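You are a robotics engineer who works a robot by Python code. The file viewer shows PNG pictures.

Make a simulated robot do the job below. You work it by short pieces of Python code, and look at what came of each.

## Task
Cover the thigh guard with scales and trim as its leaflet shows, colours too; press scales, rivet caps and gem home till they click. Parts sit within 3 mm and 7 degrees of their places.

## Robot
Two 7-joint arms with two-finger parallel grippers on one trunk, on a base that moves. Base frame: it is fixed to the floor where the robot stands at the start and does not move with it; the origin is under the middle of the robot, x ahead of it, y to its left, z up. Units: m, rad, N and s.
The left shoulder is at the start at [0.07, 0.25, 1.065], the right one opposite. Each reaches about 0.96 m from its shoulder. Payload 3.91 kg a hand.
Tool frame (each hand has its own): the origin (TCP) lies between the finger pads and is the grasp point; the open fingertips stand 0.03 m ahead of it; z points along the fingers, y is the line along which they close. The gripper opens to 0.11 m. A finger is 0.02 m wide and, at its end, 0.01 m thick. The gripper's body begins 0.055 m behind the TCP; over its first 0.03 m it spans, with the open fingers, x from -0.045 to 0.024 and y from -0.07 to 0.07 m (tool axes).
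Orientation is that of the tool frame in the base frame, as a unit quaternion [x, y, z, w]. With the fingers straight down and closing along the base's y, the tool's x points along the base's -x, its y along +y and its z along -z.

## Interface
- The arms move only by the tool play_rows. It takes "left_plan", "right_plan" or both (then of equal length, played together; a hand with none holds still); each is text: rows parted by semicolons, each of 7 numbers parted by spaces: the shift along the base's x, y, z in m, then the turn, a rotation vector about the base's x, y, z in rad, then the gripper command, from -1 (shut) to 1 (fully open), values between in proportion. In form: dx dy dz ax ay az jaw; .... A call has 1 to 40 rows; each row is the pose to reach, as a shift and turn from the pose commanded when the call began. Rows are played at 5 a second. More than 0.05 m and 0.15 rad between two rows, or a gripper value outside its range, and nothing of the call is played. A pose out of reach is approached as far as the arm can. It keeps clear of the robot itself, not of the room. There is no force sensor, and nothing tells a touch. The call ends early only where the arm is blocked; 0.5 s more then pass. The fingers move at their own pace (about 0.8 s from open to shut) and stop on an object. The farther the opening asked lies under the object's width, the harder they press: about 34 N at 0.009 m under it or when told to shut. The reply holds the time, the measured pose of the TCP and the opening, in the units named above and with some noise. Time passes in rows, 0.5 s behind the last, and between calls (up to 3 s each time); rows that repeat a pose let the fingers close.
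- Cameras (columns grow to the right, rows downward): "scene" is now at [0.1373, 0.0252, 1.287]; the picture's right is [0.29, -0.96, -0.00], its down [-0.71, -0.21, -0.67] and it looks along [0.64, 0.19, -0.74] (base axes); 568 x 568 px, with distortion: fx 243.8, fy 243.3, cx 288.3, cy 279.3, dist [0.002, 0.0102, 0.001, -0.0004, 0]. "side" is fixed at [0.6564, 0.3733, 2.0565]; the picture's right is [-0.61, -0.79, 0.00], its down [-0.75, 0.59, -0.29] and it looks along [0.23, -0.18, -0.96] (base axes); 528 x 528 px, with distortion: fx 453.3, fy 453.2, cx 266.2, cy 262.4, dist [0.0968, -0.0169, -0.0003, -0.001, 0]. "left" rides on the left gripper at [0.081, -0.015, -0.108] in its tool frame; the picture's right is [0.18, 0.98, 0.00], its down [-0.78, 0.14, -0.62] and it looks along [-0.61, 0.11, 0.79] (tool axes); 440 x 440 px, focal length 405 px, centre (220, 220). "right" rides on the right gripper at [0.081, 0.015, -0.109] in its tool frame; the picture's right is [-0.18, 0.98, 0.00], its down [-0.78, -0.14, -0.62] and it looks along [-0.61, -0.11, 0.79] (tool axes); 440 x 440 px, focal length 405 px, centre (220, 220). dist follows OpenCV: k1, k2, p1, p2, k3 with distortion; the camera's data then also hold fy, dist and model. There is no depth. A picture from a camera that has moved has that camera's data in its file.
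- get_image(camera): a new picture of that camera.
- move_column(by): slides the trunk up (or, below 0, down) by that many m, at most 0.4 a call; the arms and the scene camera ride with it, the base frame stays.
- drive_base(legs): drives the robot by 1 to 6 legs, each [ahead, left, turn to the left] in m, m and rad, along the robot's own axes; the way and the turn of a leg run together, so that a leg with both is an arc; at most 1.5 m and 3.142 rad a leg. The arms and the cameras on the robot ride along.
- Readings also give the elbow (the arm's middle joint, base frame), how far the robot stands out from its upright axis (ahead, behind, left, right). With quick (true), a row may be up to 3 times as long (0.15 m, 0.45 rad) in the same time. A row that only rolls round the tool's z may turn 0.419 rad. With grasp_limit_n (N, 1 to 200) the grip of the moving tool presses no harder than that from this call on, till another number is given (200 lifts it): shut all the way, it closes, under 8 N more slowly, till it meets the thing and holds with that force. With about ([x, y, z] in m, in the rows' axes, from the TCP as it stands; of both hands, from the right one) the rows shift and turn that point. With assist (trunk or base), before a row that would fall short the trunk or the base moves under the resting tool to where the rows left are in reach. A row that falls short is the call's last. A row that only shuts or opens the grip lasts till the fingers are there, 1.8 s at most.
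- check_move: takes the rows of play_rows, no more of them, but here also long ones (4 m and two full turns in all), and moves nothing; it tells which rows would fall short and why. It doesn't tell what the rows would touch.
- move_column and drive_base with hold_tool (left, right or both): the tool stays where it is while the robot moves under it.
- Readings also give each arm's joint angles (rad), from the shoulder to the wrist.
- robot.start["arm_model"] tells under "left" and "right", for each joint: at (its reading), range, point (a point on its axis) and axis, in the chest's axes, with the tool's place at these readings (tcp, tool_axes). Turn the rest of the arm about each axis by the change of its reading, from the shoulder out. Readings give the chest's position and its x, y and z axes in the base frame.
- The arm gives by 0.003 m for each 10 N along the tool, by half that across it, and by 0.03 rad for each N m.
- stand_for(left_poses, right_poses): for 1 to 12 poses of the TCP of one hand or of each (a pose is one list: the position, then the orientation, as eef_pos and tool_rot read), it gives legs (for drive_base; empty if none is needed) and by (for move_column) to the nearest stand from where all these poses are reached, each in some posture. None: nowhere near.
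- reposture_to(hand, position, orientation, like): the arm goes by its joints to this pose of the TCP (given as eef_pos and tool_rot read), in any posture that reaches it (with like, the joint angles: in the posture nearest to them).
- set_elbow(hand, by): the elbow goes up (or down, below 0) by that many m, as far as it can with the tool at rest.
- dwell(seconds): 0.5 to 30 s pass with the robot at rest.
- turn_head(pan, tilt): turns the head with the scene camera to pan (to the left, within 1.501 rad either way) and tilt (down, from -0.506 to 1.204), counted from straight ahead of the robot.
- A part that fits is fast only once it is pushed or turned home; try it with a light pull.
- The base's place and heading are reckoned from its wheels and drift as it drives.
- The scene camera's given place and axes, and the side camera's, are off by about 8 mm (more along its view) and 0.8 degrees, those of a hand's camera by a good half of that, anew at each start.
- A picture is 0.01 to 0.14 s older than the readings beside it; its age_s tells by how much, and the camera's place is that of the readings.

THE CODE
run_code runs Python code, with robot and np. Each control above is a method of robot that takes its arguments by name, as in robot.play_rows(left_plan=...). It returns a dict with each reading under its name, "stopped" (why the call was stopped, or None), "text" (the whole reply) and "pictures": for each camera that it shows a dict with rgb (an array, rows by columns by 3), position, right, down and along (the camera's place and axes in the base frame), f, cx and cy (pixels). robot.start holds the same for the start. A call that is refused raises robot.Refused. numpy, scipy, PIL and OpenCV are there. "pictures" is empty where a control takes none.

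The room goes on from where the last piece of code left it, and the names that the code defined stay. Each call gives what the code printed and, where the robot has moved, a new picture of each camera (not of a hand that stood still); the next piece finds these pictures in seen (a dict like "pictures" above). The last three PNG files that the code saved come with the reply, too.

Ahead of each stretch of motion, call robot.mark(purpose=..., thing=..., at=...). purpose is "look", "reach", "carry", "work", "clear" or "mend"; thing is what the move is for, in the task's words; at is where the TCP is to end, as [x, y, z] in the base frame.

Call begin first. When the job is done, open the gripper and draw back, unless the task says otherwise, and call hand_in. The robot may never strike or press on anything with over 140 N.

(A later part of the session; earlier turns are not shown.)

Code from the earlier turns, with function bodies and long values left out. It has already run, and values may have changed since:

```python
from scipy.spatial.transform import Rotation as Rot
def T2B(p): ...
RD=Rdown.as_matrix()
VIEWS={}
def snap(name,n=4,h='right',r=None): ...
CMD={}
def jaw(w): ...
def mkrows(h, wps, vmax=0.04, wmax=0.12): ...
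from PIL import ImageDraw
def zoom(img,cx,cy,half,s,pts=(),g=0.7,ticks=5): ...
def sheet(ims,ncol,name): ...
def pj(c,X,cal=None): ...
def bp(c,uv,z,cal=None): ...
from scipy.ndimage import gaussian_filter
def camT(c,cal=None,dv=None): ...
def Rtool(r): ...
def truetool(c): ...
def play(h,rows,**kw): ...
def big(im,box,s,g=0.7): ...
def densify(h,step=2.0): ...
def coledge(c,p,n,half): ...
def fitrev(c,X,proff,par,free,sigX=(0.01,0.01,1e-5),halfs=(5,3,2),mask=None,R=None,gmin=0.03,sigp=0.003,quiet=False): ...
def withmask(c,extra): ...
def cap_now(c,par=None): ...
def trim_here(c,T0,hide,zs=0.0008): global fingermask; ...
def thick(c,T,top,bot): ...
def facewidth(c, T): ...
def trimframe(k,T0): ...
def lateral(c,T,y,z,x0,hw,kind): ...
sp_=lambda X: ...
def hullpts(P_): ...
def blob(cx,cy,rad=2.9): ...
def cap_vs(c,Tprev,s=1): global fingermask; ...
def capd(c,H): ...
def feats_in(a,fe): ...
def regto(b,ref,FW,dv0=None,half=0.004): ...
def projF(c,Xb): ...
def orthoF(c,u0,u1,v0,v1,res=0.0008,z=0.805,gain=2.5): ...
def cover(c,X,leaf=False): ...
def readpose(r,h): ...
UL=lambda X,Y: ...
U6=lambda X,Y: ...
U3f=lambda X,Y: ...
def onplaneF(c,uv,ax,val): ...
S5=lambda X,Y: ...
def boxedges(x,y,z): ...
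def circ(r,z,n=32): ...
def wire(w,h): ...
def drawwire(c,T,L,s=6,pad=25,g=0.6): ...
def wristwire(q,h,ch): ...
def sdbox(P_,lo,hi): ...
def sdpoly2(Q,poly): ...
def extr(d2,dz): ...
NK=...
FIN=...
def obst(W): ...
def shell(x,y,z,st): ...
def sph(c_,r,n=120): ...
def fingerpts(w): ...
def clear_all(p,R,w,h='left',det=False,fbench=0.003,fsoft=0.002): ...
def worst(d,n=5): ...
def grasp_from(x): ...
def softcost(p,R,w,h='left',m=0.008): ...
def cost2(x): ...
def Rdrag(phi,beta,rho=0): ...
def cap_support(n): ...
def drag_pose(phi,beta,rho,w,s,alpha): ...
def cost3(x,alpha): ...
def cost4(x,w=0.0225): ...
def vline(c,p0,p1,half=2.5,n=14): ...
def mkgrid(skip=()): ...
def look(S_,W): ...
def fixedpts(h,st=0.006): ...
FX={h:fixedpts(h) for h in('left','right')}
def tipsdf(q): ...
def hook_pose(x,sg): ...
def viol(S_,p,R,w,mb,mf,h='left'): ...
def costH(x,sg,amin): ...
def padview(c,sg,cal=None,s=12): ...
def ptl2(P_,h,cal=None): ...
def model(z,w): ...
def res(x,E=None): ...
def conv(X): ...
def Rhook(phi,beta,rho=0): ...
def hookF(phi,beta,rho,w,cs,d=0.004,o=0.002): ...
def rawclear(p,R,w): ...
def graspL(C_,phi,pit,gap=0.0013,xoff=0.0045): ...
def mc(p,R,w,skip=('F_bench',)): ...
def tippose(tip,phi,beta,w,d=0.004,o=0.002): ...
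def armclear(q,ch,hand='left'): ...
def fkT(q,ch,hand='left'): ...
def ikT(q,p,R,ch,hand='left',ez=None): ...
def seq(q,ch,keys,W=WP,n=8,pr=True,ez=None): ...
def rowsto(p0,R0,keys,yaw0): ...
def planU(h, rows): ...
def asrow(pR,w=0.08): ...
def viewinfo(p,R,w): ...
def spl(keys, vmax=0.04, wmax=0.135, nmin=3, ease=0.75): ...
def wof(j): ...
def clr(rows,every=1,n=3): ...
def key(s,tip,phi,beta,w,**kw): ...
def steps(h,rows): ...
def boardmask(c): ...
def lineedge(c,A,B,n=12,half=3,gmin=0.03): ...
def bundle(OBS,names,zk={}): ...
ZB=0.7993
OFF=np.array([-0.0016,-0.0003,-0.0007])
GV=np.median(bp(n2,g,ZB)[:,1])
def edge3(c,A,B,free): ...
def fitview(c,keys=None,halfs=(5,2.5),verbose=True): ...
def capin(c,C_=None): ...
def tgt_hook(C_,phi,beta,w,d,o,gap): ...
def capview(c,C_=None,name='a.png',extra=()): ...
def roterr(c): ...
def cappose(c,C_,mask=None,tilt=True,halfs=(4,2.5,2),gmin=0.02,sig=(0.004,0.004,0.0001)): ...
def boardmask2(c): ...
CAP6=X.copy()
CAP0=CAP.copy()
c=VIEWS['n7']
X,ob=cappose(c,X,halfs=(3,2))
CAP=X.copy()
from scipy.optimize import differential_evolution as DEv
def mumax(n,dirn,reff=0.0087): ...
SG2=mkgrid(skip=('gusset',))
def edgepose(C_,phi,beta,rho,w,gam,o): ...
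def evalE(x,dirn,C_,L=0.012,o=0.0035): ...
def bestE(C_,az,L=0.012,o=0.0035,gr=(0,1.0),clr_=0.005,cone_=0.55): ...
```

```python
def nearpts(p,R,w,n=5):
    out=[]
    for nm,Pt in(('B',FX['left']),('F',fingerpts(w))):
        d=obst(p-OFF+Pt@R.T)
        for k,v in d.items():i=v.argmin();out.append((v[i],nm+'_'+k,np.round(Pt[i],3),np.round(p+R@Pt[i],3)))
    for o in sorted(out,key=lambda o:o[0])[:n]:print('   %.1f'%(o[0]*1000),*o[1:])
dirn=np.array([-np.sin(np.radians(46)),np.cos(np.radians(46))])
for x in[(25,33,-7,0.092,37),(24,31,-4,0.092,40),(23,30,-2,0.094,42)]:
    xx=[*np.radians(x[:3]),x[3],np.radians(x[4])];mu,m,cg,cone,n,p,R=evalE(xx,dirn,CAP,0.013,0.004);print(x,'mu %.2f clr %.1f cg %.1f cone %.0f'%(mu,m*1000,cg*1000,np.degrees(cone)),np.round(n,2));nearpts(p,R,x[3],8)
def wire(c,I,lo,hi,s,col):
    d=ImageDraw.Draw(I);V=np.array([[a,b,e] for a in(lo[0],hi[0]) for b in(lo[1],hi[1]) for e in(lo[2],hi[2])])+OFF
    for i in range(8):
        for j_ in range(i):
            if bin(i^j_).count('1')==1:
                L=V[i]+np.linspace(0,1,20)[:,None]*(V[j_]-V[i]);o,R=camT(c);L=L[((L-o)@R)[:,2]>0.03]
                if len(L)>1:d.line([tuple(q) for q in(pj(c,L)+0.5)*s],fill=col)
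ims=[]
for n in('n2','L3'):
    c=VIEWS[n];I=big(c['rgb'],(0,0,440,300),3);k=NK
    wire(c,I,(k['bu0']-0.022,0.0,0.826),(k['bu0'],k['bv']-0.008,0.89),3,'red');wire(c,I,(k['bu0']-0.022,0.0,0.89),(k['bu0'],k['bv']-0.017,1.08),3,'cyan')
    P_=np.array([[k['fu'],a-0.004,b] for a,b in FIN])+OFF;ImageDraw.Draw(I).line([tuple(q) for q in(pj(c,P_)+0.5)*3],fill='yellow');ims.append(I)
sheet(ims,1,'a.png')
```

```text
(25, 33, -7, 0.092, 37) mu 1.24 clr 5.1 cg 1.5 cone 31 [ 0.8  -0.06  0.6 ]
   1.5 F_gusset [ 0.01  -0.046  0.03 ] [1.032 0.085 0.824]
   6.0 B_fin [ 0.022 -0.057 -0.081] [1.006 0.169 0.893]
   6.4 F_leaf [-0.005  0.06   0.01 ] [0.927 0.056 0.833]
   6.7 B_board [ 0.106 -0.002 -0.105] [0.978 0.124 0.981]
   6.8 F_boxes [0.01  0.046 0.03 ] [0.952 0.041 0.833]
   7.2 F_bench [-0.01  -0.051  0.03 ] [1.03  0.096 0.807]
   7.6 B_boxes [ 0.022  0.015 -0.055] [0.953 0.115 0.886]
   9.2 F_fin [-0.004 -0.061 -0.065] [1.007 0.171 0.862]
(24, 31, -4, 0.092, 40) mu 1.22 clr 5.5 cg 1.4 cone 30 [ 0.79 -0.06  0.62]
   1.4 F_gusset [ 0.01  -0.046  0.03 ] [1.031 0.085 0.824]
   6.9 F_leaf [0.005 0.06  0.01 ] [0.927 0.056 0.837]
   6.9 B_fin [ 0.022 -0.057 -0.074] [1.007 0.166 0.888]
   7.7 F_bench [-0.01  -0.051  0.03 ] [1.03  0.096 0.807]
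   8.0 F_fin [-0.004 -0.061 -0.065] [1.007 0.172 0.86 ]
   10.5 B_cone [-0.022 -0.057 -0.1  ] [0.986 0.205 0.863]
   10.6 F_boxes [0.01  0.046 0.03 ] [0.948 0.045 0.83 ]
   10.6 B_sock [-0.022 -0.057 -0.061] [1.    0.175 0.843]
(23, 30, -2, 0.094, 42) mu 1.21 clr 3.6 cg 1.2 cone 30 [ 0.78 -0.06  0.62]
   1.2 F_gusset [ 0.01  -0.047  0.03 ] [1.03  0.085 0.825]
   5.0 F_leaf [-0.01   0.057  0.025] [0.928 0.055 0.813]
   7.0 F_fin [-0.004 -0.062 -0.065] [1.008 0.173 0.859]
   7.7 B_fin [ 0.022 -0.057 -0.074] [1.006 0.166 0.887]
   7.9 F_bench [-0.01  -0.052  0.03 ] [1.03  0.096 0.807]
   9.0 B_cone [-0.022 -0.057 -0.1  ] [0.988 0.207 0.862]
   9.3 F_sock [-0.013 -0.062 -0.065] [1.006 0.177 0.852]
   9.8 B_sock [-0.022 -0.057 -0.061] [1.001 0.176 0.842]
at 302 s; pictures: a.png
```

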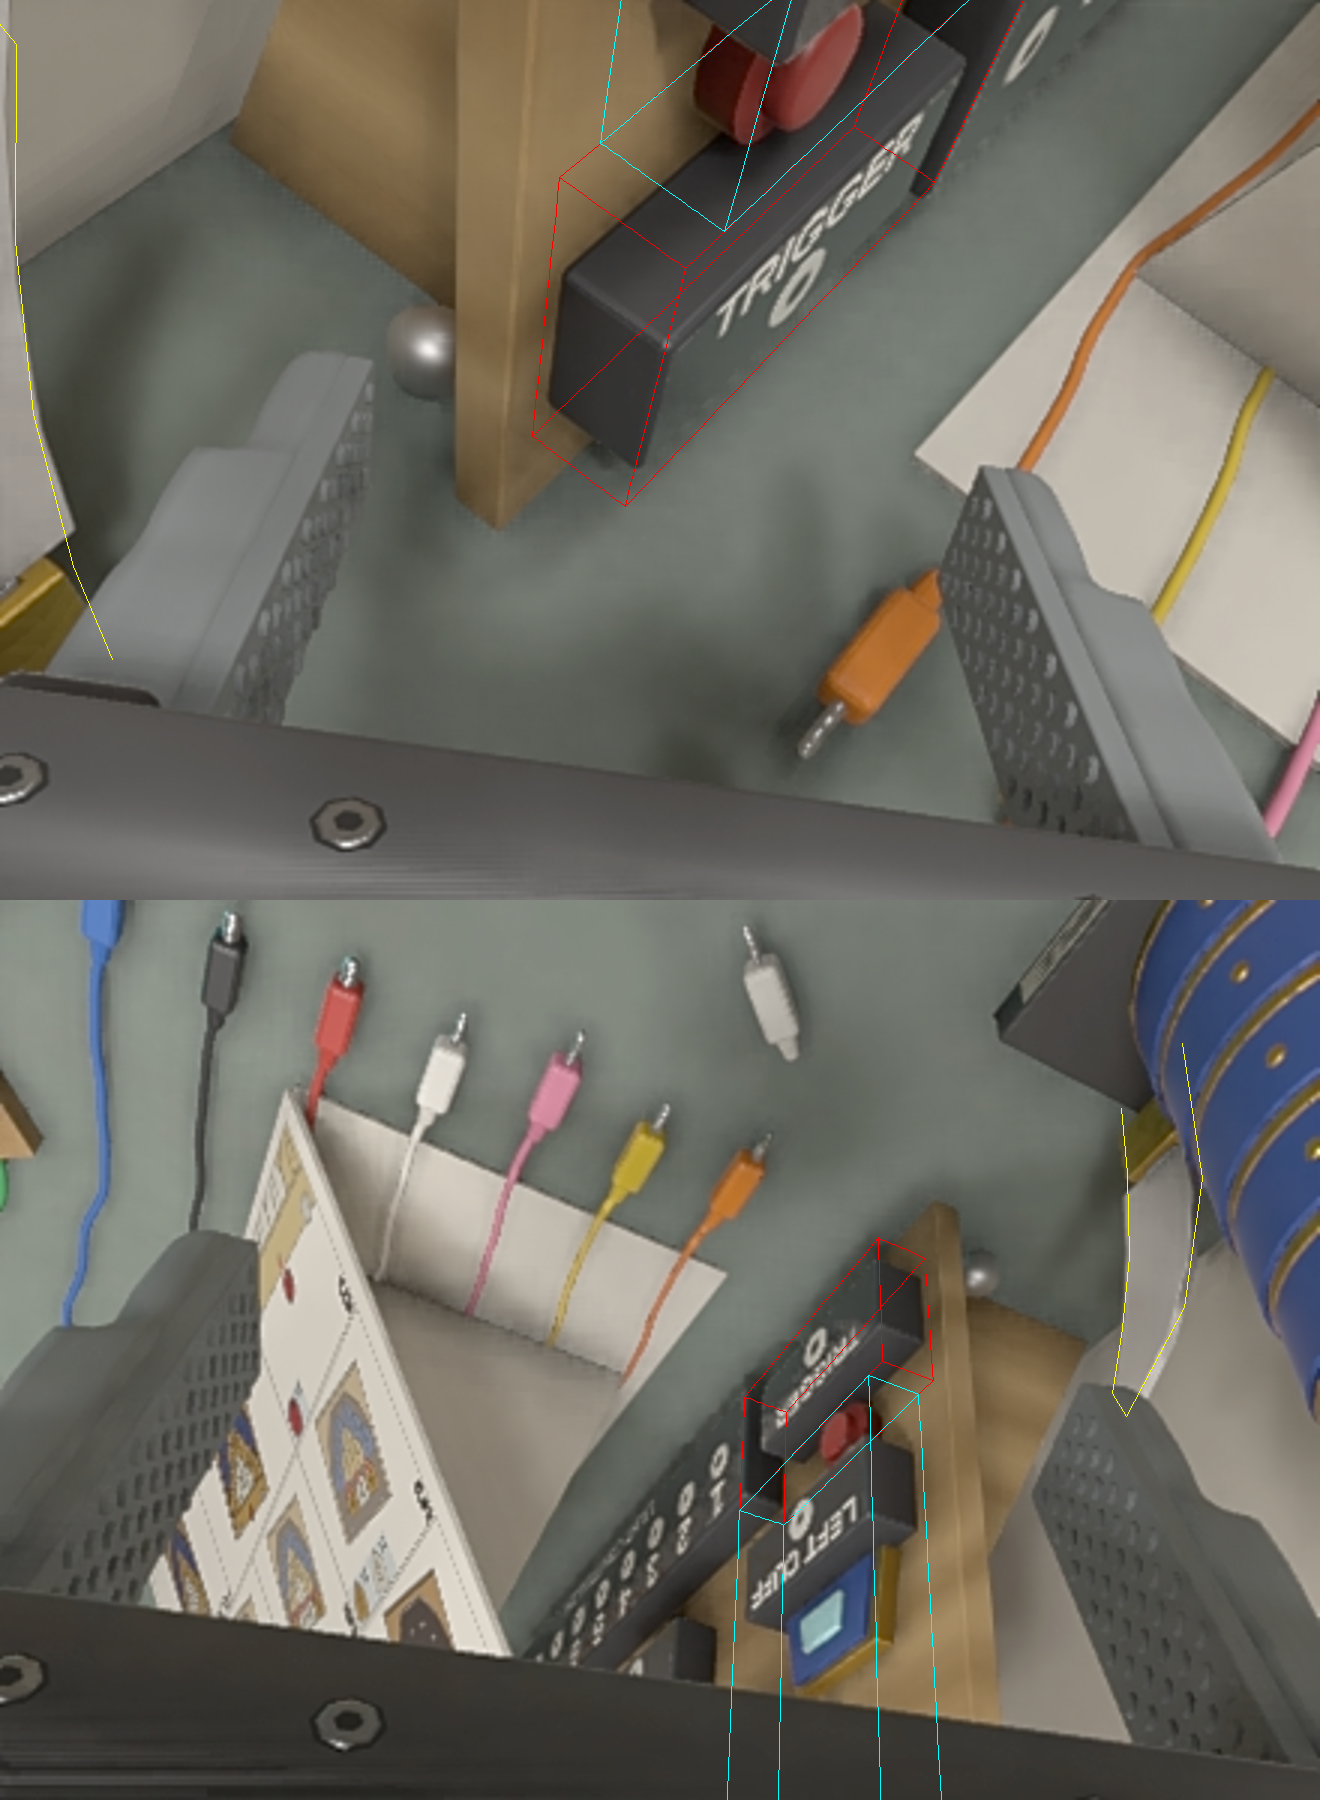

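```python
def fdist(p,R,w,C_):
    q=R.T@(np.array(C_)+[0,0,0.005]-p);out=[]
    for sg in(-1,1):
        qq=q*[1,sg,1]-[0,w/2,0];cl=np.clip(qq,[-0.01,0,-0.05],[0.01,0.010,0.030]);out.append(np.linalg.norm(qq-cl)-0.009)
    return min(out)
def tiprows(wps,n_each):
    # wps: (p,R,w); the back finger's lower inner tip corner runs straight between them
    rows=[];qq=lambda w:np.array([-0.0095,-w/2,0.0295])
    for (pa,Ra,wa),(pb,Rb,wb),n in zip(wps,wps[1:],n_each):
        ta,tb=pa+Ra@qq(wa),pb+Rb@qq(wb);d=Rot.from_matrix(Rb@Ra.T).as_rotvec()
        for s_ in np.arange(1,n+1)/n:
            R=Rot.from_rotvec(s_*d).as_matrix()@Ra;w=wa+s_*(wb-wa);rows.append((ta+s_*(tb-ta)-R@qq(w),Rot.from_matrix(R@RD.T),jaw(w-0.0007)))
    return rows
def chk(rows,C_,off=np.zeros(3)):
    for p,R,j in rows:
        Rm=R.as_matrix()@RD;w=wof(j)+0.0007;print(np.round(p,4),'dome %.1f'%(fdist(p+off,Rm,w,C_)*1000),worst(rawclear(p+off-OFF,Rm,w),4))
def nowpose(h='left'):return (CMD[h][0].copy(),Rtool(CMD[h][1]),wof(CMD[h][2])+0.0007)
XE=[*np.radians([24.5,31,-4.5]),0.092,np.radians(39)]
mu,m,cg,cone,n,pE,RE=evalE(XE,dirn,CAP,0.013,0.0035);print(mu,m,cg)
a=nowpose();rows=tiprows([a,(a[0]+[0,0.004,0.007],a[1],a[2]),(pE+[0.0005,0.002,0.011],RE,0.092),(pE+[0.0008,0.0005,0.0045],RE,0.092)],[2,3,2]);chk(rows,CAP)
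```

```text
1.2104140058290074 0.0054138754 0.0019829318466047935
[0.9711 0.0939 0.84  ] dome 4.1 F_gusset 1.0, F_boxes 9.5, F_leaf 9.6, F_board 10.3
[0.9711 0.0959 0.8435] dome 7.1 F_gusset 3.0, F_boxes 9.5, F_board 11.1, F_leaf 11.2
[0.9729 0.0954 0.8441] dome 6.8 F_gusset 3.3, F_boxes 9.5, B_fin 10.0, F_leaf 10.7
[0.9748 0.0949 0.8448] dome 7.0 F_gusset 3.6, F_fin 7.1, B_fin 7.4, F_boxes 9.5
[0.9767 0.0943 0.8455] dome 7.7 F_gusset 3.9, F_fin 4.4, B_fin 5.1, F_boxes 9.4
[0.9769 0.0936 0.8422] dome 5.2 F_gusset 3.1, B_fin 5.0, F_fin 5.5, F_leaf 9.0
[0.977  0.0928 0.839 ] dome 3.1 F_gusset 2.4, B_fin 5.5, F_fin 6.9, F_leaf 8.3
at 302 s; pictures: none, as the robot has not moved
```

```python
r=play('left',rows);c=snap('n8',10,'left');E=fitview(c);print(roterr(c))
X,ob=cappose(c,CAP,halfs=(4,2,2));print(X-CAP)
def edgein(c,C_):
    p,R=truetool(c);w=c['w'];q=R.T@(C_+[0,0,0.005]-p);dx,dy=-0.0095-q[0],q[1]+w/2;cor=p+R@[0.0098,-w/2,0.0297]
    print('true',np.round(p,4),'cmd-true',np.round((CMD['left'][0]-p)*1000,1),'gap %.1f gam %.0f overlap %.1f cg %.1f'%((np.hypot(dx,dy)-0.009)*1000,np.degrees(np.arctan2(dy,dx)),(0.0295-q[2])*1000,(cor[1]-GV)*1000));return q
edgein(c,X);capview(c,X)
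```

```text
t 303.8 stopped None T [0.9747 0.0927 0.8402] w 0.0918 elbow [0.579 0.369 1.07 ] q [ 0.77  0.92 -1.13  1.29  2.31 -0.67  1.78] chest z 1.2475
n8 tool [0.9745 0.0923 0.8407] rot [-1.0068  0.7002  1.8615] cmd-meas [ 2.5421  0.585  -1.7184] [ 0.0057  0.0008 -0.0003]
dv [ 1.29 -0.34 -0.96  0.44  0.05  4.59] {'bk': (11, -0.13), 'gus': (9, 0.25), 'leaf': (7, 0.32), 'bxb': (12, -0.37), 'bxt': (14, -0.06), 'bxv': (13, 0.04), 'bxl': (14, 0.23), 'bf': (5, -0.15)}
[-2.2 -3.1  3.1]
rev [1.0171 0.0973 0.7993] par [9.19 6.04 8.54] n 57 mad 0.16
[ 0.0004 -0.0001  0.    ]
true [0.976  0.092  0.8397] cmd-true [ 1.   0.8 -0.7] gap 3.4 gam 23 overlap 0.6 cg 2.0
at 304 s; pictures: scene, left, side, a.png
```

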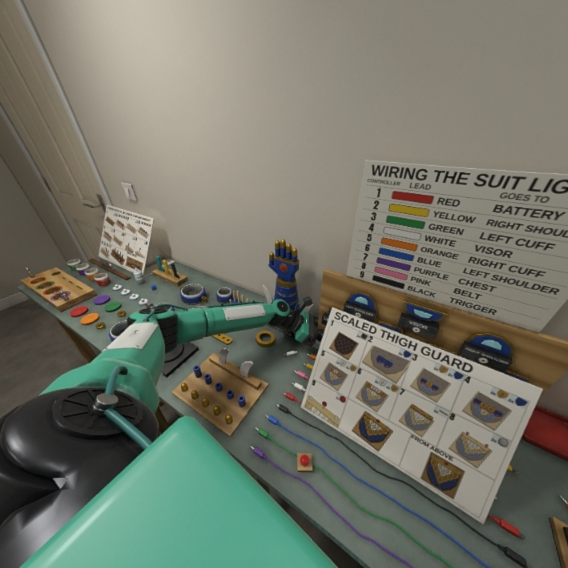

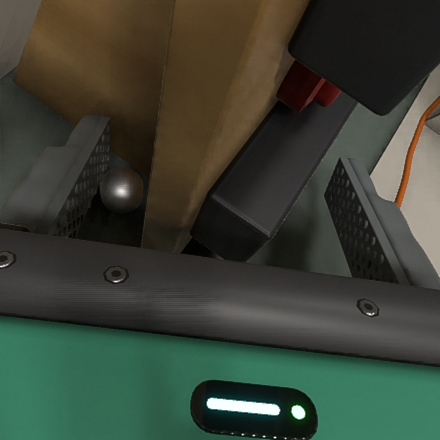

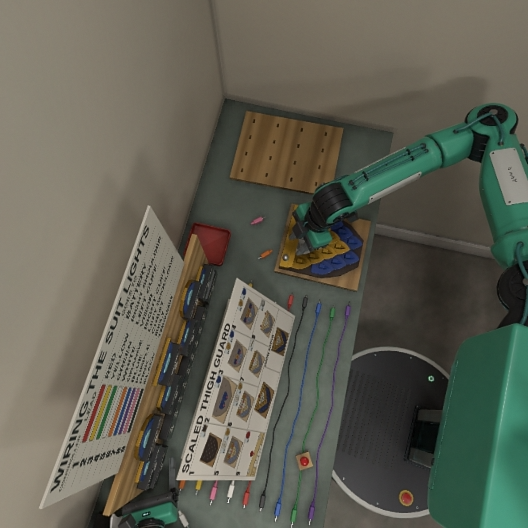

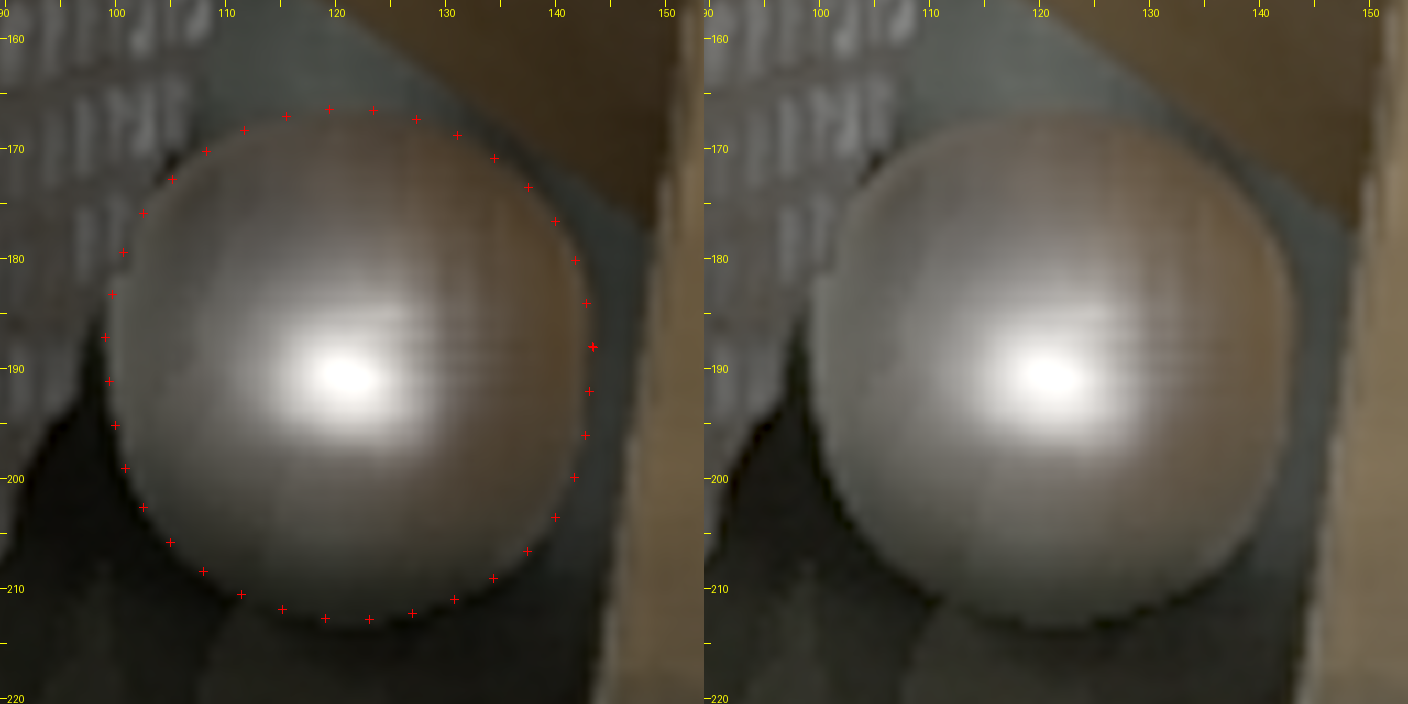

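```python
CAP=X.copy();c=VIEWS['n8'];pE,RE,n=edgepose(CAP,*XE[:3],c['w'],np.radians(41),0.0036)
pt,Rt=truetool(c);dp=pE+RE@[0,-c['w']/2,0.03]-(pt+Rt@[0,-c['w']/2,0.03]);print(dp)
p0,r0,j=CMD['left']
rows=mkrows('left',[(p0+dp*[1.2,1,0.55],r0,j,2),(p0+dp+[0,0,-0.0012],r0,j,2)])
r=play('left',rows);c=snap('n9',10,'left');E=fitview(c);print(roterr(c))
X,ob=cappose(c,CAP,halfs=(4,2,2));print(X-CAP);edgein(c,X);capview(c,X)
```

```text
[ 0.0008  0.0001 -0.0056]
t 304.9 stopped None T [0.9762 0.0936 0.8316] w 0.0918 elbow [0.58  0.363 1.061] q [ 0.76  0.91 -1.12  1.26  2.31 -0.67  1.76] chest z 1.2475
n9 tool [0.9774 0.093  0.8326] rot [-1.01    0.7009  1.8621] cmd-meas [ 0.346  -0.0267 -0.4056] [ 0.009   0.0001 -0.0009]
dv [-0.19 -1.27 -0.85  0.45  0.5   2.89] {'bk': (12, -0.1), 'gus': (9, 0.42), 'leaf': (9, 0.17), 'bxb': (14, -0.21), 'bxt': (14, -0.14), 'bxv': (14, 0.12), 'bxl': (14, 0.17), 'bf': (7, -0.09)}
[-4.3 -4.1  5. ]
rev [1.0161 0.0972 0.7993] par [9.19 6.04 8.54] n 63 mad 0.22
[-0.001  -0.0002 -0.    ]
true [0.9774 0.0918 0.8317] cmd-true [0.4 1.2 0.5] gap -0.0 gam 54 overlap 5.6 cg 1.7
at 305 s; pictures: scene, left, side, a.png
```

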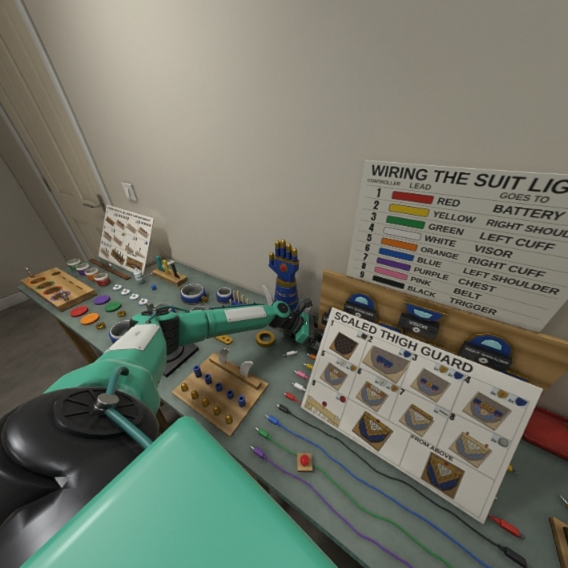

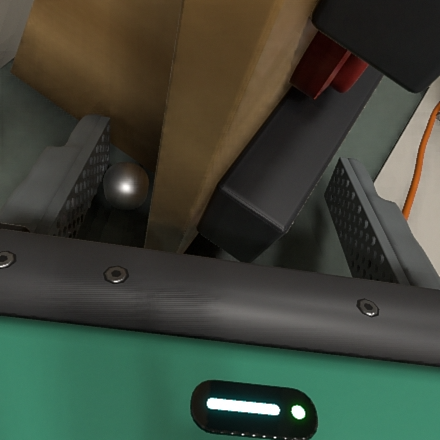

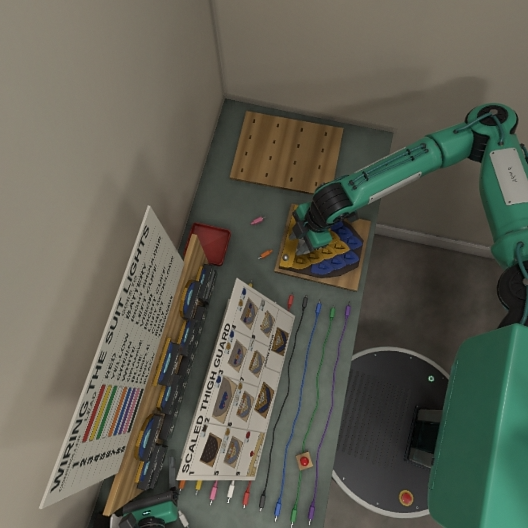

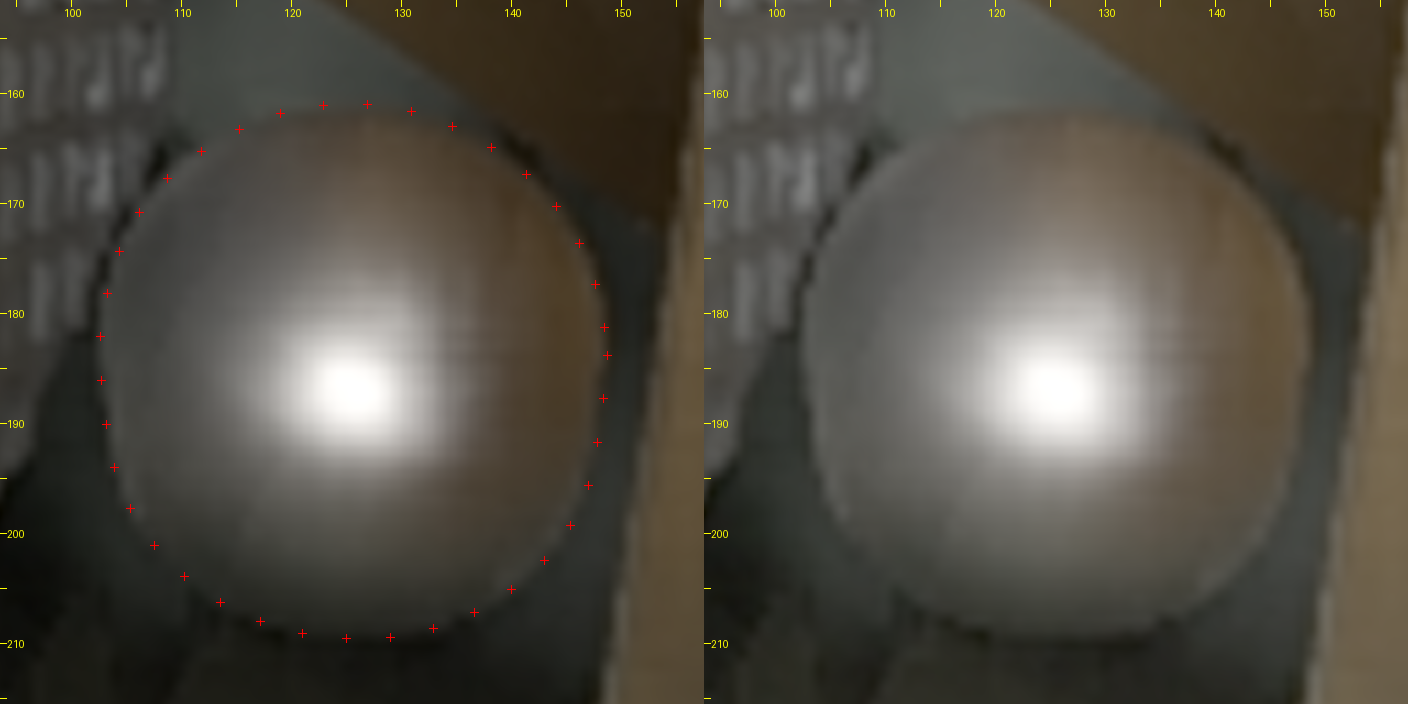

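```python
CAP=X.copy();c=VIEWS['n9'];pt,Rt=truetool(c)
def edgeat(c,C_,gam,o):
    pt,Rt=truetool(c);n=Rt@[np.cos(gam),-np.sin(gam),0];return np.array(C_)+[0,0,0.005]+0.009*n-Rt@[-0.0095,-c['w']/2,0.0295-o]-pt,n
dp,n=edgeat(c,CAP,np.radians(25),0.0034);print(np.round(dp*1000,1),n,'cg',(pt+dp+Rt@[0.0098,-c['w']/2,0.0297])[1]-GV)
dirv=np.array([-np.sin(np.radians(46)),np.cos(np.radians(46)),0]);p0,r0,j=CMD['left']
rows=mkrows('left',[(p0+dp*[0.3,1,1.1],r0,j,1),(p0+dp*[1,1,1.05],r0,j,1),(p0+dp*[1,1,1.0]+dirv*0.011,r0,j,3)]);chk(rows,CAP,pt-p0)
robot.mark(purpose='work',thing='rivet cap',at=[float(x) for x in T2B(rows[-1][0])])
r=play('left',rows);c=snap('n10',10,'left');E=fitview(c);print(roterr(c))
def findcap(c,guess,rad=22):
    # brightest spot near the guess is the dome's highlight
    uv=pj(c,np.array(guess)+[0,0,0.006])[0];g=gaussian_filter(c['rgbf'].min(2),2.0);yy,xx=np.mgrid[:440,:440];g[np.hypot(xx-uv[0],yy-uv[1])>rad]=0;y,x=np.unravel_index(g.argmax(),g.shape)
    X=bp(c,(x,y-1),ZB+0.006);X[2]=ZB;return cappose(c,X,halfs=(5,3,2))[0]
X=findcap(c,CAP+dirv*0.008);print(X-CAP);edgein(c,X);capview(c,X)
```

```text
[-3.1 -1.1  3.8] [ 0.6328 -0.1958  0.7491] cg 0.0006809377915681786
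[0.9769 0.0919 0.8364] dome 1.3 F_gusset 0.2, F_leaf 6.0, B_fin 7.6, F_fin 9.2
[0.9747 0.0919 0.8362] dome -0.4 F_gusset 0.2, F_leaf 4.6, F_bench 9.1, B_fin 9.4
[0.9721 0.0944 0.8361] dome -2.6 F_gusset 2.8, F_leaf 3.8, F_bench 9.1, F_fin 10.1
[0.9694 0.097  0.836 ] dome -4.5 F_leaf 3.3, F_gusset 5.3, F_bench 9.0, F_fin 10.3
[0.9668 0.0995 0.836 ] dome -3.9 F_leaf 3.1, F_gusset 7.9, F_bench 8.9, B_cone 11.1
t 306.2 stopped None T [0.9644 0.1005 0.837 ] w 0.0918 elbow [0.575 0.374 1.069] q [ 0.74  0.94 -1.11  1.31  2.32 -0.66  1.76] chest z 1.2475
n10 tool [0.9648 0.099  0.8372] rot [-1.0084  0.6996  1.8615] cmd-meas [ 1.968   0.5469 -1.1911] [ 0.0074  0.0013 -0.0003]
dv [ 1.03 -0.08 -0.69  0.32  0.33  3.45] {'bk': (14, 0.04), 'gus': (12, 0.23), 'leaf': (9, 0.34), 'bxb': (14, -0.87), 'bxt': (14, -0.26), 'bxv': (14, 0.01), 'bxl': (14, 0.1), 'bf': (14, -0.23)}
[-2.6 -4.2  3.9]
rev [1.0079 0.1004 0.7993] par [9.19 6.04 8.54] n 24 mad 0.20
[-0.0082  0.0032  0.    ]
true [0.9661 0.0989 0.8365] cmd-true [ 0.8  0.6 -0.5] gap 0.0 gam 42 overlap -1.0 cg 8.9
at 306 s; pictures: scene, left, side, a.png
```

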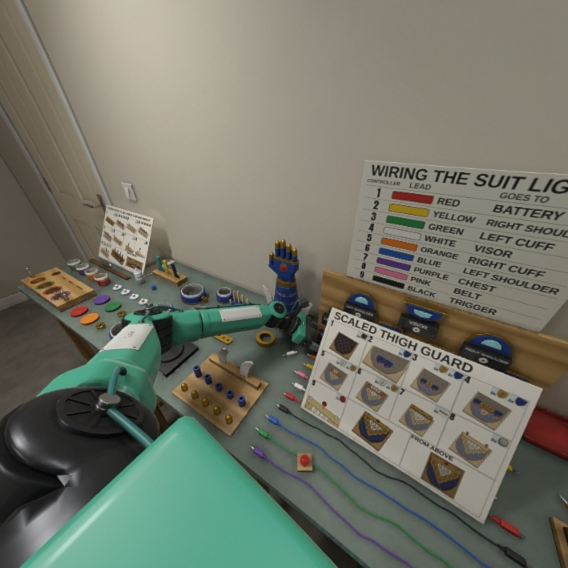

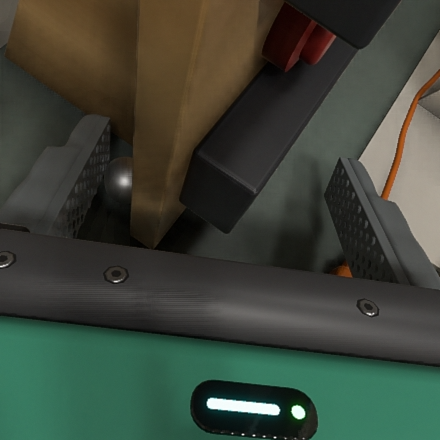

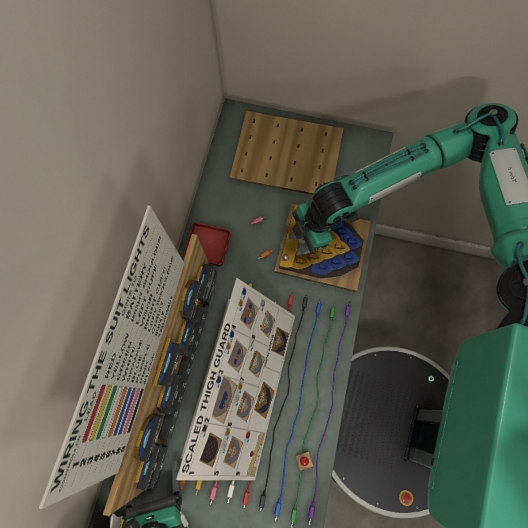

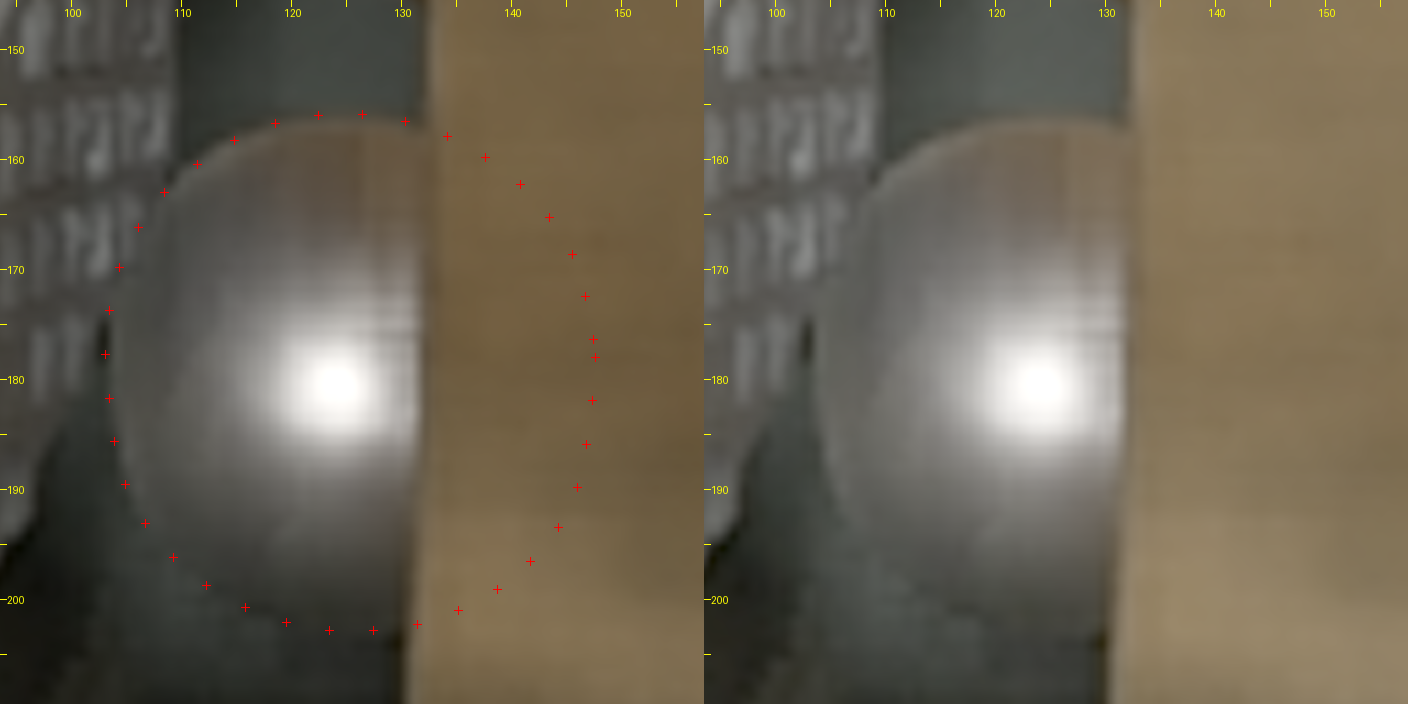

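```python
CAP=X.copy()
def flatpose(C_,phi,beta,rho,w,d,o):
    R=Rhook(phi,beta,rho);q=np.array([-0.0098,-w/2-d,0.0295-o]);return np.array(C_)+[0,0,0.005]+0.009*R[:,0]-R@q,R
def evalF(x,C_,az,L,d=0.0035,o=0.0033):
    phi,beta,rho,w=x;p,R=flatpose(C_,*x,d,o);dirn=np.array([-np.sin(az),np.cos(az),0]);m=9
    for s_ in(0,L/2,L):
        pp=p+dirn*s_-OFF;m=min(m,look(SG2,pp+FX['left']@R.T).min(),look(SG2,pp+fingerpts(w)@R.T).min())
    cg=(p+R@[0.0098,-w/2,0.0297])[1]-GV;n=R[:,0]
    return np.arccos(n[2]),np.arctan2(n[0],-n[1]),m,cg,p,R
def bestF(C_,az,L,o=0.0033,d=0.0035,clr_=0.004,cg_=0.0003):
    az=np.radians(az)
    def cost(x):
        al,naz,m,cg,_,_=evalF(x,C_,az,L,d,o);return -al+200*max(0,clr_-m)+200*max(0,cg_-cg)+3*max(0,naz-az)+1*max(0,az-0.1-naz)
    s=DEv(cost,[(0.1,1.5),(0.25,1.1),(-0.8,0.4),(0.03,0.11)],seed=1,maxiter=70,popsize=12,tol=1e-3,polish=False)
    al,naz,m,cg,p,R=evalF(s.x,C_,az,L,d,o);print(np.round(C_[:2],4),'L',L,'phi,beta,rho',np.round(np.degrees(s.x[:3]),1),'w %.3f alpha %.1f naz %.1f clr %.1f cg %.1f'%(s.x[3],np.degrees(al),np.degrees(naz),m*1000,cg*1000),'|',worst(rawclear(p-OFF,R,s.x[3]),5),'|',worst(rawclear(p+L*np.array([-np.sin(az),np.cos(az),0])-OFF,R,s.x[3]),3));return s.x
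for az in(15,18):
    for L in(0.010,0.02):xF=bestF(CAP,az,L)
bestF(np.array([1.005,0.110,ZB]),17,0.022,o=0.006,d=0.0045);
```

```text
[1.0079 0.1004] L 0.01 phi,beta,rho [21.4 26.4  2.9] w 0.080 alpha 26.5 naz 15.0 clr 3.1 cg 0.3 | F_gusset 0.2, F_board 2.9, F_leaf 3.0, F_plugs 4.0, F_bench 7.4 | B_cone 3.1, F_plugs 3.9, F_board 4.0
[1.0079 0.1004] L 0.02 phi,beta,rho [24.  23.5  3.4] w 0.081 alpha 23.7 naz 15.6 clr 2.4 cg 1.4 | F_gusset 1.3, F_board 2.2, F_leaf 2.4, F_plugs 2.7, F_bench 6.9 | F_plugs 2.3, B_cone 2.4, F_board 4.9
[1.0079 0.1004] L 0.01 phi,beta,rho [21.5 26.8  1.6] w 0.080 alpha 26.9 naz 18.0 clr 3.7 cg 0.3 | F_gusset 0.2, F_board 3.6, F_leaf 3.6, F_plugs 6.2, F_bench 9.1 | B_cone 3.7, F_board 4.2, F_plugs 5.8
[1.0079 0.1004] L 0.02 phi,beta,rho [23.3 26.7  2.4] w 0.080 alpha 26.8 naz 18.0 clr 2.7 cg 0.3 | F_gusset 0.2, F_board 2.6, F_leaf 2.7, F_plugs 5.1, F_bench 8.0 | B_cone 2.7, F_plugs 3.0, F_board 4.3
[1.005 0.11 ] L 0.022 phi,beta,rho [22.7 39.7  3.7] w 0.076 alpha 39.8 naz 17.0 clr 2.5 cg 2.9 | F_board 2.4, F_gusset 2.8, B_board 3.1, F_bench 3.6, F_plugs 4.9 | F_plugs 2.3, B_cone 2.5, F_bench 3.6
at 306 s; pictures: none, as the robot has not moved
```

```python
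XF=[*np.radians([21.5,27,1.5]),0.084];pF,RF=flatpose(CAP,*XF,0.0035,0.0032)
a=nowpose();rows=tiprows([a,(a[0]+[0.0005,0,0.0075],a[1],a[2]),(pF+[0,0.002,0.0075],RF,0.084),(pF+[0,0.0006,0.004],RF,0.084)],[2,3,1]);chk(rows,CAP)
r=play('left',rows);c=snap('n11',10,'left');E=fitview(c);print(roterr(c))
X,ob=cappose(c,CAP,halfs=(3,2,2));print(X-CAP);capin(c,CAP);print(CMD['left'][0]-truetool(c)[0]);capview(c,CAP)
```

```text
[0.9671 0.0995 0.8397] dome 2.5 F_leaf 4.8, F_gusset 9.1, B_cone 10.2, F_fin 10.5
[0.9673 0.0995 0.8435] dome 5.6 F_leaf 5.3, F_gusset 9.1, F_fin 10.2, B_cone 10.4
[0.9645 0.0997 0.8421] dome 4.7 F_leaf 4.4, F_gusset 6.8, B_cone 10.1, F_board 11.3
[0.9619 0.0998 0.8407] dome 4.8 F_leaf 3.3, F_gusset 4.5, F_board 8.0, B_cone 9.8
[0.9595 0.0999 0.8394] dome 5.7 F_gusset 2.2, F_leaf 2.4, F_board 4.4, B_cone 9.5
[0.9595 0.0985 0.8359] dome 3.1 F_gusset 0.8, F_leaf 0.9, F_board 3.8, F_plugs 7.8
t 308.0 stopped None T [0.9574 0.1009 0.8371] w 0.0832 elbow [0.564 0.372 1.054] q [ 0.67  0.92 -1.01  1.28  2.38 -0.75  1.54] chest z 1.2475
n11 tool [0.9577 0.1003 0.8359] rot [-1.0641  0.6993  1.6951] cmd-meas [ 1.8034 -1.7693  0.0355] [0.0054 0.0015 0.0021]
dv [ 1.19 -0.51 -0.03  0.21  0.64  2.33] {'bk': (6, -0.0), 'gus': (13, 0.14), 'leaf': (12, 0.03), 'bxb': (14, -0.06), 'bxt': (14, 0.13), 'bxv': (14, 0.13), 'bxl': (14, -0.15), 'bf': (14, -0.11)}
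[-1.9 -4.4  1.2]
rev [1.0078 0.1006 0.7993] par [9.19 6.04 8.54] n 5 mad 0.07
[-0.0002  0.0002 -0.    ]
true tool [0.959  0.0998 0.8358] gap over dome 2.7  d 3.5  overlap -0.3  corner-gusset 2.6
[ 0.0005 -0.0013  0.0001]
at 308 s; pictures: scene, left, side, a.png
```

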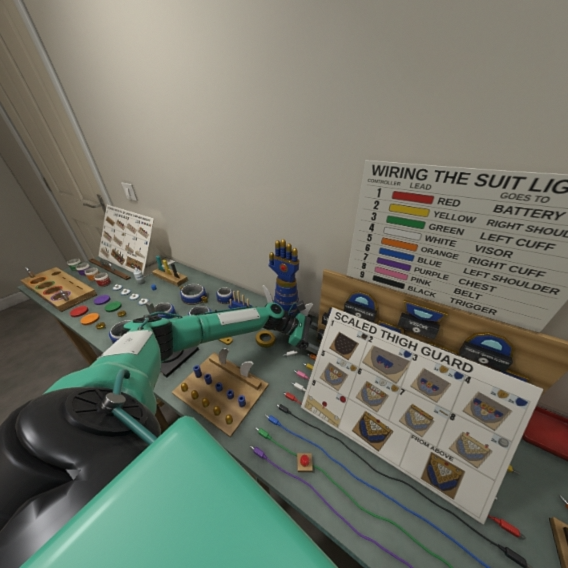

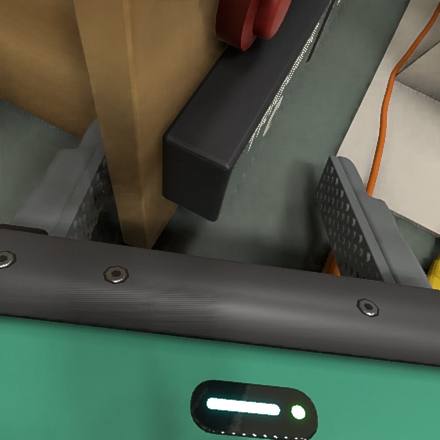

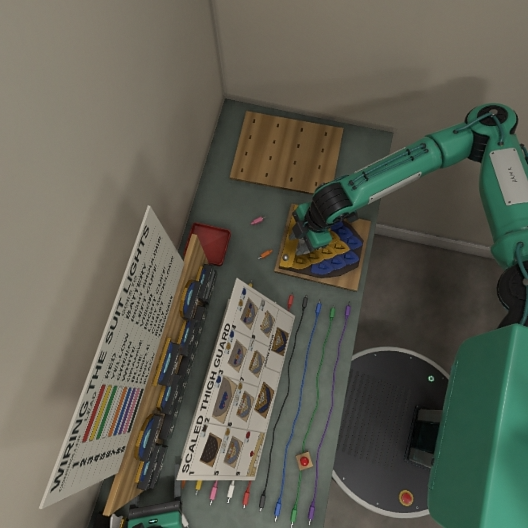

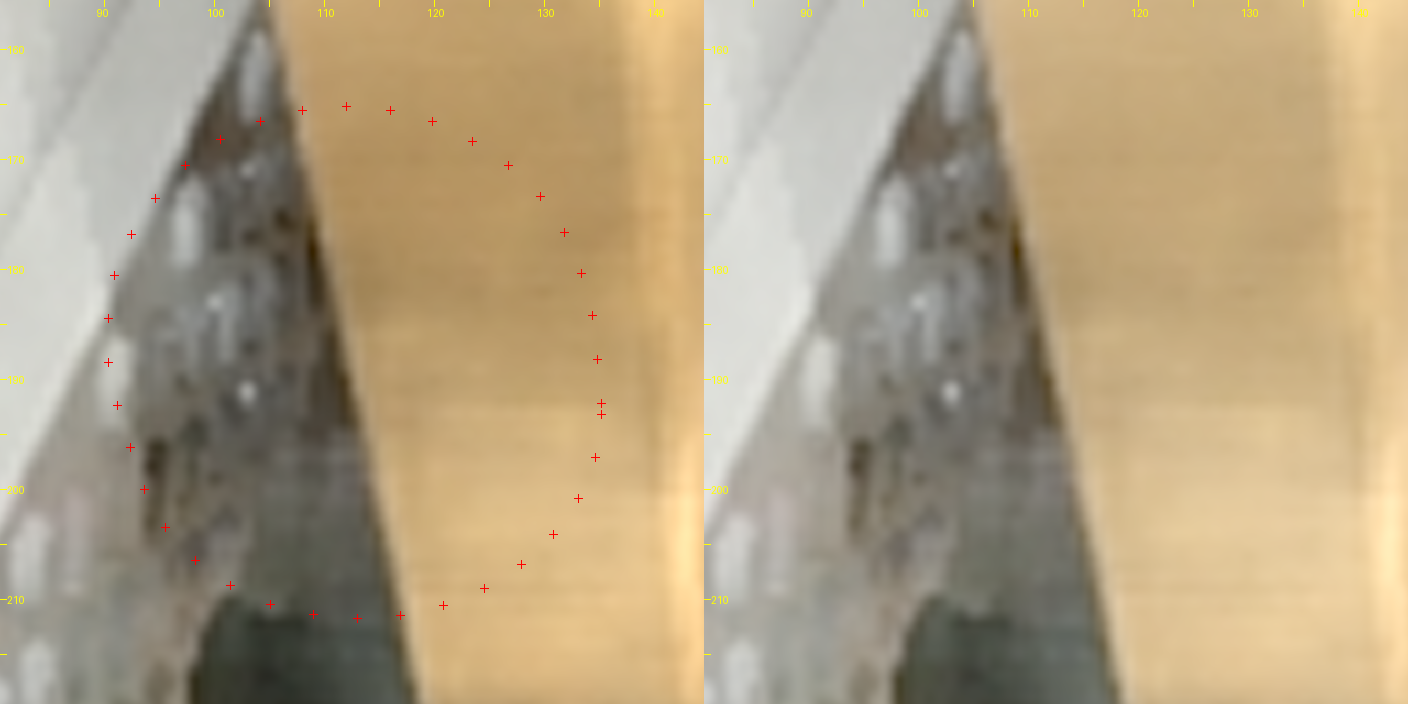

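```python
c=VIEWS['n11'];pt,Rt=truetool(c)
def flatat(c,C_,d,o,gap=0):
    pt,Rt=truetool(c);return np.array(C_)+[0,0,0.005]+(0.009+gap)*Rt[:,0]-Rt@[-0.0098,-c['w']/2-d,0.0297-o]-pt
dp=flatat(c,CAP,0.0035,0.0038);print(np.round(dp*1000,1),'cg',(pt+dp+Rt@[0.0098,-c['w']/2,0.0297])[1]-GV)
dirv=np.array([-np.sin(np.radians(18)),np.cos(np.radians(18)),0]);p0,r0,j=CMD['left']
rows=mkrows('left',[(p0+dp*[1,1.15,0.3],r0,j,1),(p0+dp*[1,1.15,1.0],r0,j,2),(p0+dp+dirv*0.012,r0,j,3)]);chk(rows,CAP,pt-p0)
r=play('left',rows);c=snap('n12',10,'left');E=fitview(c);print(roterr(c))
X=findcap(c,CAP+dirv*0.008,30);print(X-CAP);capin(c,X);print(CMD['left'][0]-truetool(c)[0]);capview(c,X)
```

```text
[ 0.9 -2.2 -4.3] cg 5.069444130520462e-05
[0.9604 0.0959 0.8347] dome 2.5 F_gusset -0.4, F_leaf 0.6, F_board 3.9, F_plugs 7.3
[0.9604 0.0959 0.8332] dome 1.2 F_gusset -0.4, F_leaf 0.4, F_board 3.9, F_plugs 6.5
[0.9604 0.0959 0.8317] dome -0.2 F_gusset -0.4, F_leaf 0.1, F_board 3.9, F_plugs 5.5
[0.9592 0.0999 0.8317] dome -2.0 F_leaf 3.5, F_gusset 3.5, F_board 4.1, F_plugs 4.6
[0.958  0.1038 0.8317] dome -3.2 F_plugs 3.7, F_board 4.5, B_cone 6.5, F_leaf 7.4
[0.9567 0.1077 0.8317] dome -1.8 F_plugs 2.5, B_cone 4.5, F_board 4.7, F_bench 8.8
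t 309.6 stopped None T [0.956  0.1052 0.8327] w 0.0829 elbow [0.562 0.371 1.053] q [ 0.66  0.92 -1.    1.26  2.38 -0.77  1.51] chest z 1.2468
n12 tool [0.9564 0.1064 0.8339] rot [-1.0656  0.7019  1.687 ] cmd-meas [ 0.3236  1.2458 -2.2412] [ 0.0068 -0.0011  0.0102]
dv [ 0.5  -1.46 -1.48  0.14 -0.06  0.99] {'bk': (7, 0.39), 'gus': (14, 0.04), 'leaf': (14, 0.21), 'bxb': (14, -0.13), 'bxt': (14, -0.24), 'bxv': (14, 0.15), 'bxl': (14, -0.11), 'bf': (14, -0.06)}
[-4.5 -8.  -5. ]
Traceback (most recent call last):
  File "code188", line 13, in findcap
    X=bp(c,(x,y-1),ZB+0.006);X[2]=ZB;return cappose(c,X,halfs=(5,3,2))[0]
                                            ~~~~~~~^^^^^^^^^^^^^^^^^^^
  File "code177", line 4, in cappose
    X,_,ob=fitrev(c,C_,capprof,CP2,[0,0,0],mask=m,halfs=halfs,gmin=gmin,sigX=sig);return X,ob
           ~~~~~~^^^^^^^^^^^^^^^^^^^^^^^^^^^^^^^^^^^^^^^^^^^^^^^^^^^^^^^^^^^^^^^^
  File "code105", line 29, in fitrev
    s=least_squares(res,x,loss='soft_l1',x_scale=1e-3,diff_step=None);x=s.x
  File "code105", line 28, in res
    uv=pj(c,X0+x[:3]+Pp);return np.r_[((uv@nn.T).max(0)-(ob*nn).sum(1))/0.4,x/sg]
                                        ~~^~~~~
ValueError: matmul: Input operand 1 has a mismatch in its core dimension 0, with gufunc signature (n?,k),(k,m?)->(n?,m?) (size 0 is different from 2)
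at 310 s; pictures: scene, left, side
```

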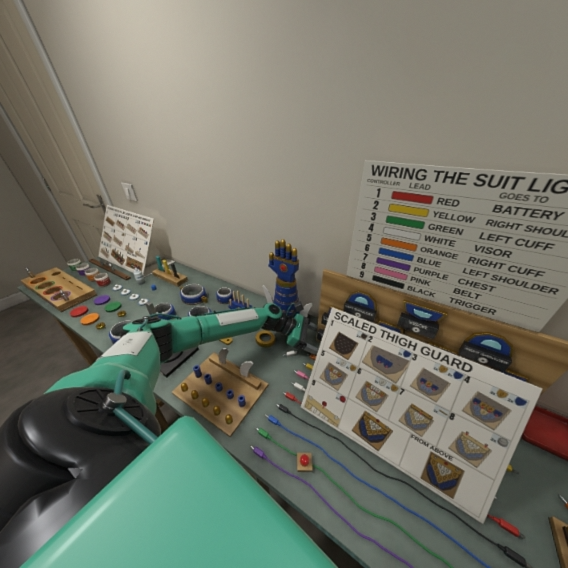

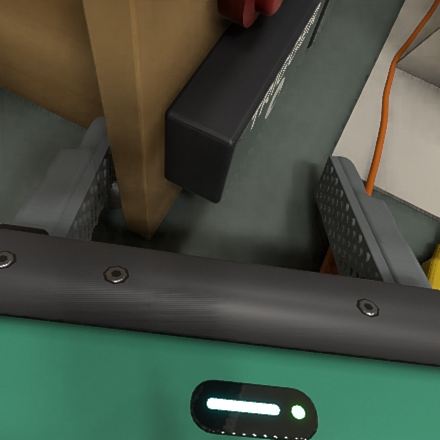

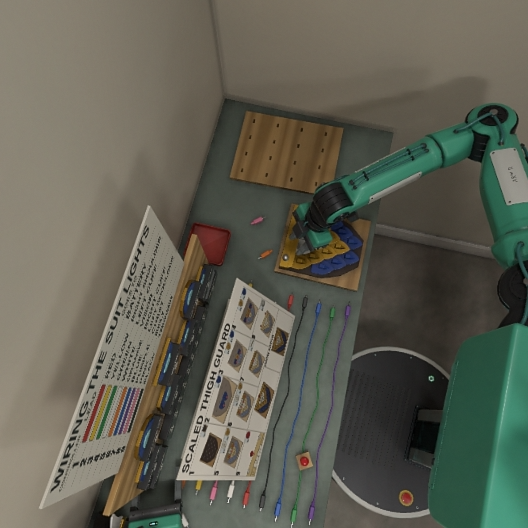

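```python
c=VIEWS['n12'];pt,Rt=truetool(c);Cg=pt+Rt@[-0.0188,-c['w']/2-0.0035,0.0297-0.003]-[0,0,0.005];print(Cg,CMD['left'][0]-pt);Cg[2]=ZB
X,ob=cappose(c,Cg,halfs=(4,2,2));print(X-CAP);capin(c,X);capview(c,X)
```

```text
[1.0053 0.1067 0.8   ] [-0.0003  0.0027 -0.0007]
rev [1.0055 0.1049 0.7993] par [9.19 6.04 8.54] n 6 mad 0.11
[-0.0025  0.0045 -0.    ]
true tool [0.957  0.105  0.8324] gap over dome -0.2  d 3.0  overlap 1.2  corner-gusset 7.3
at 310 s; pictures: a.png
```

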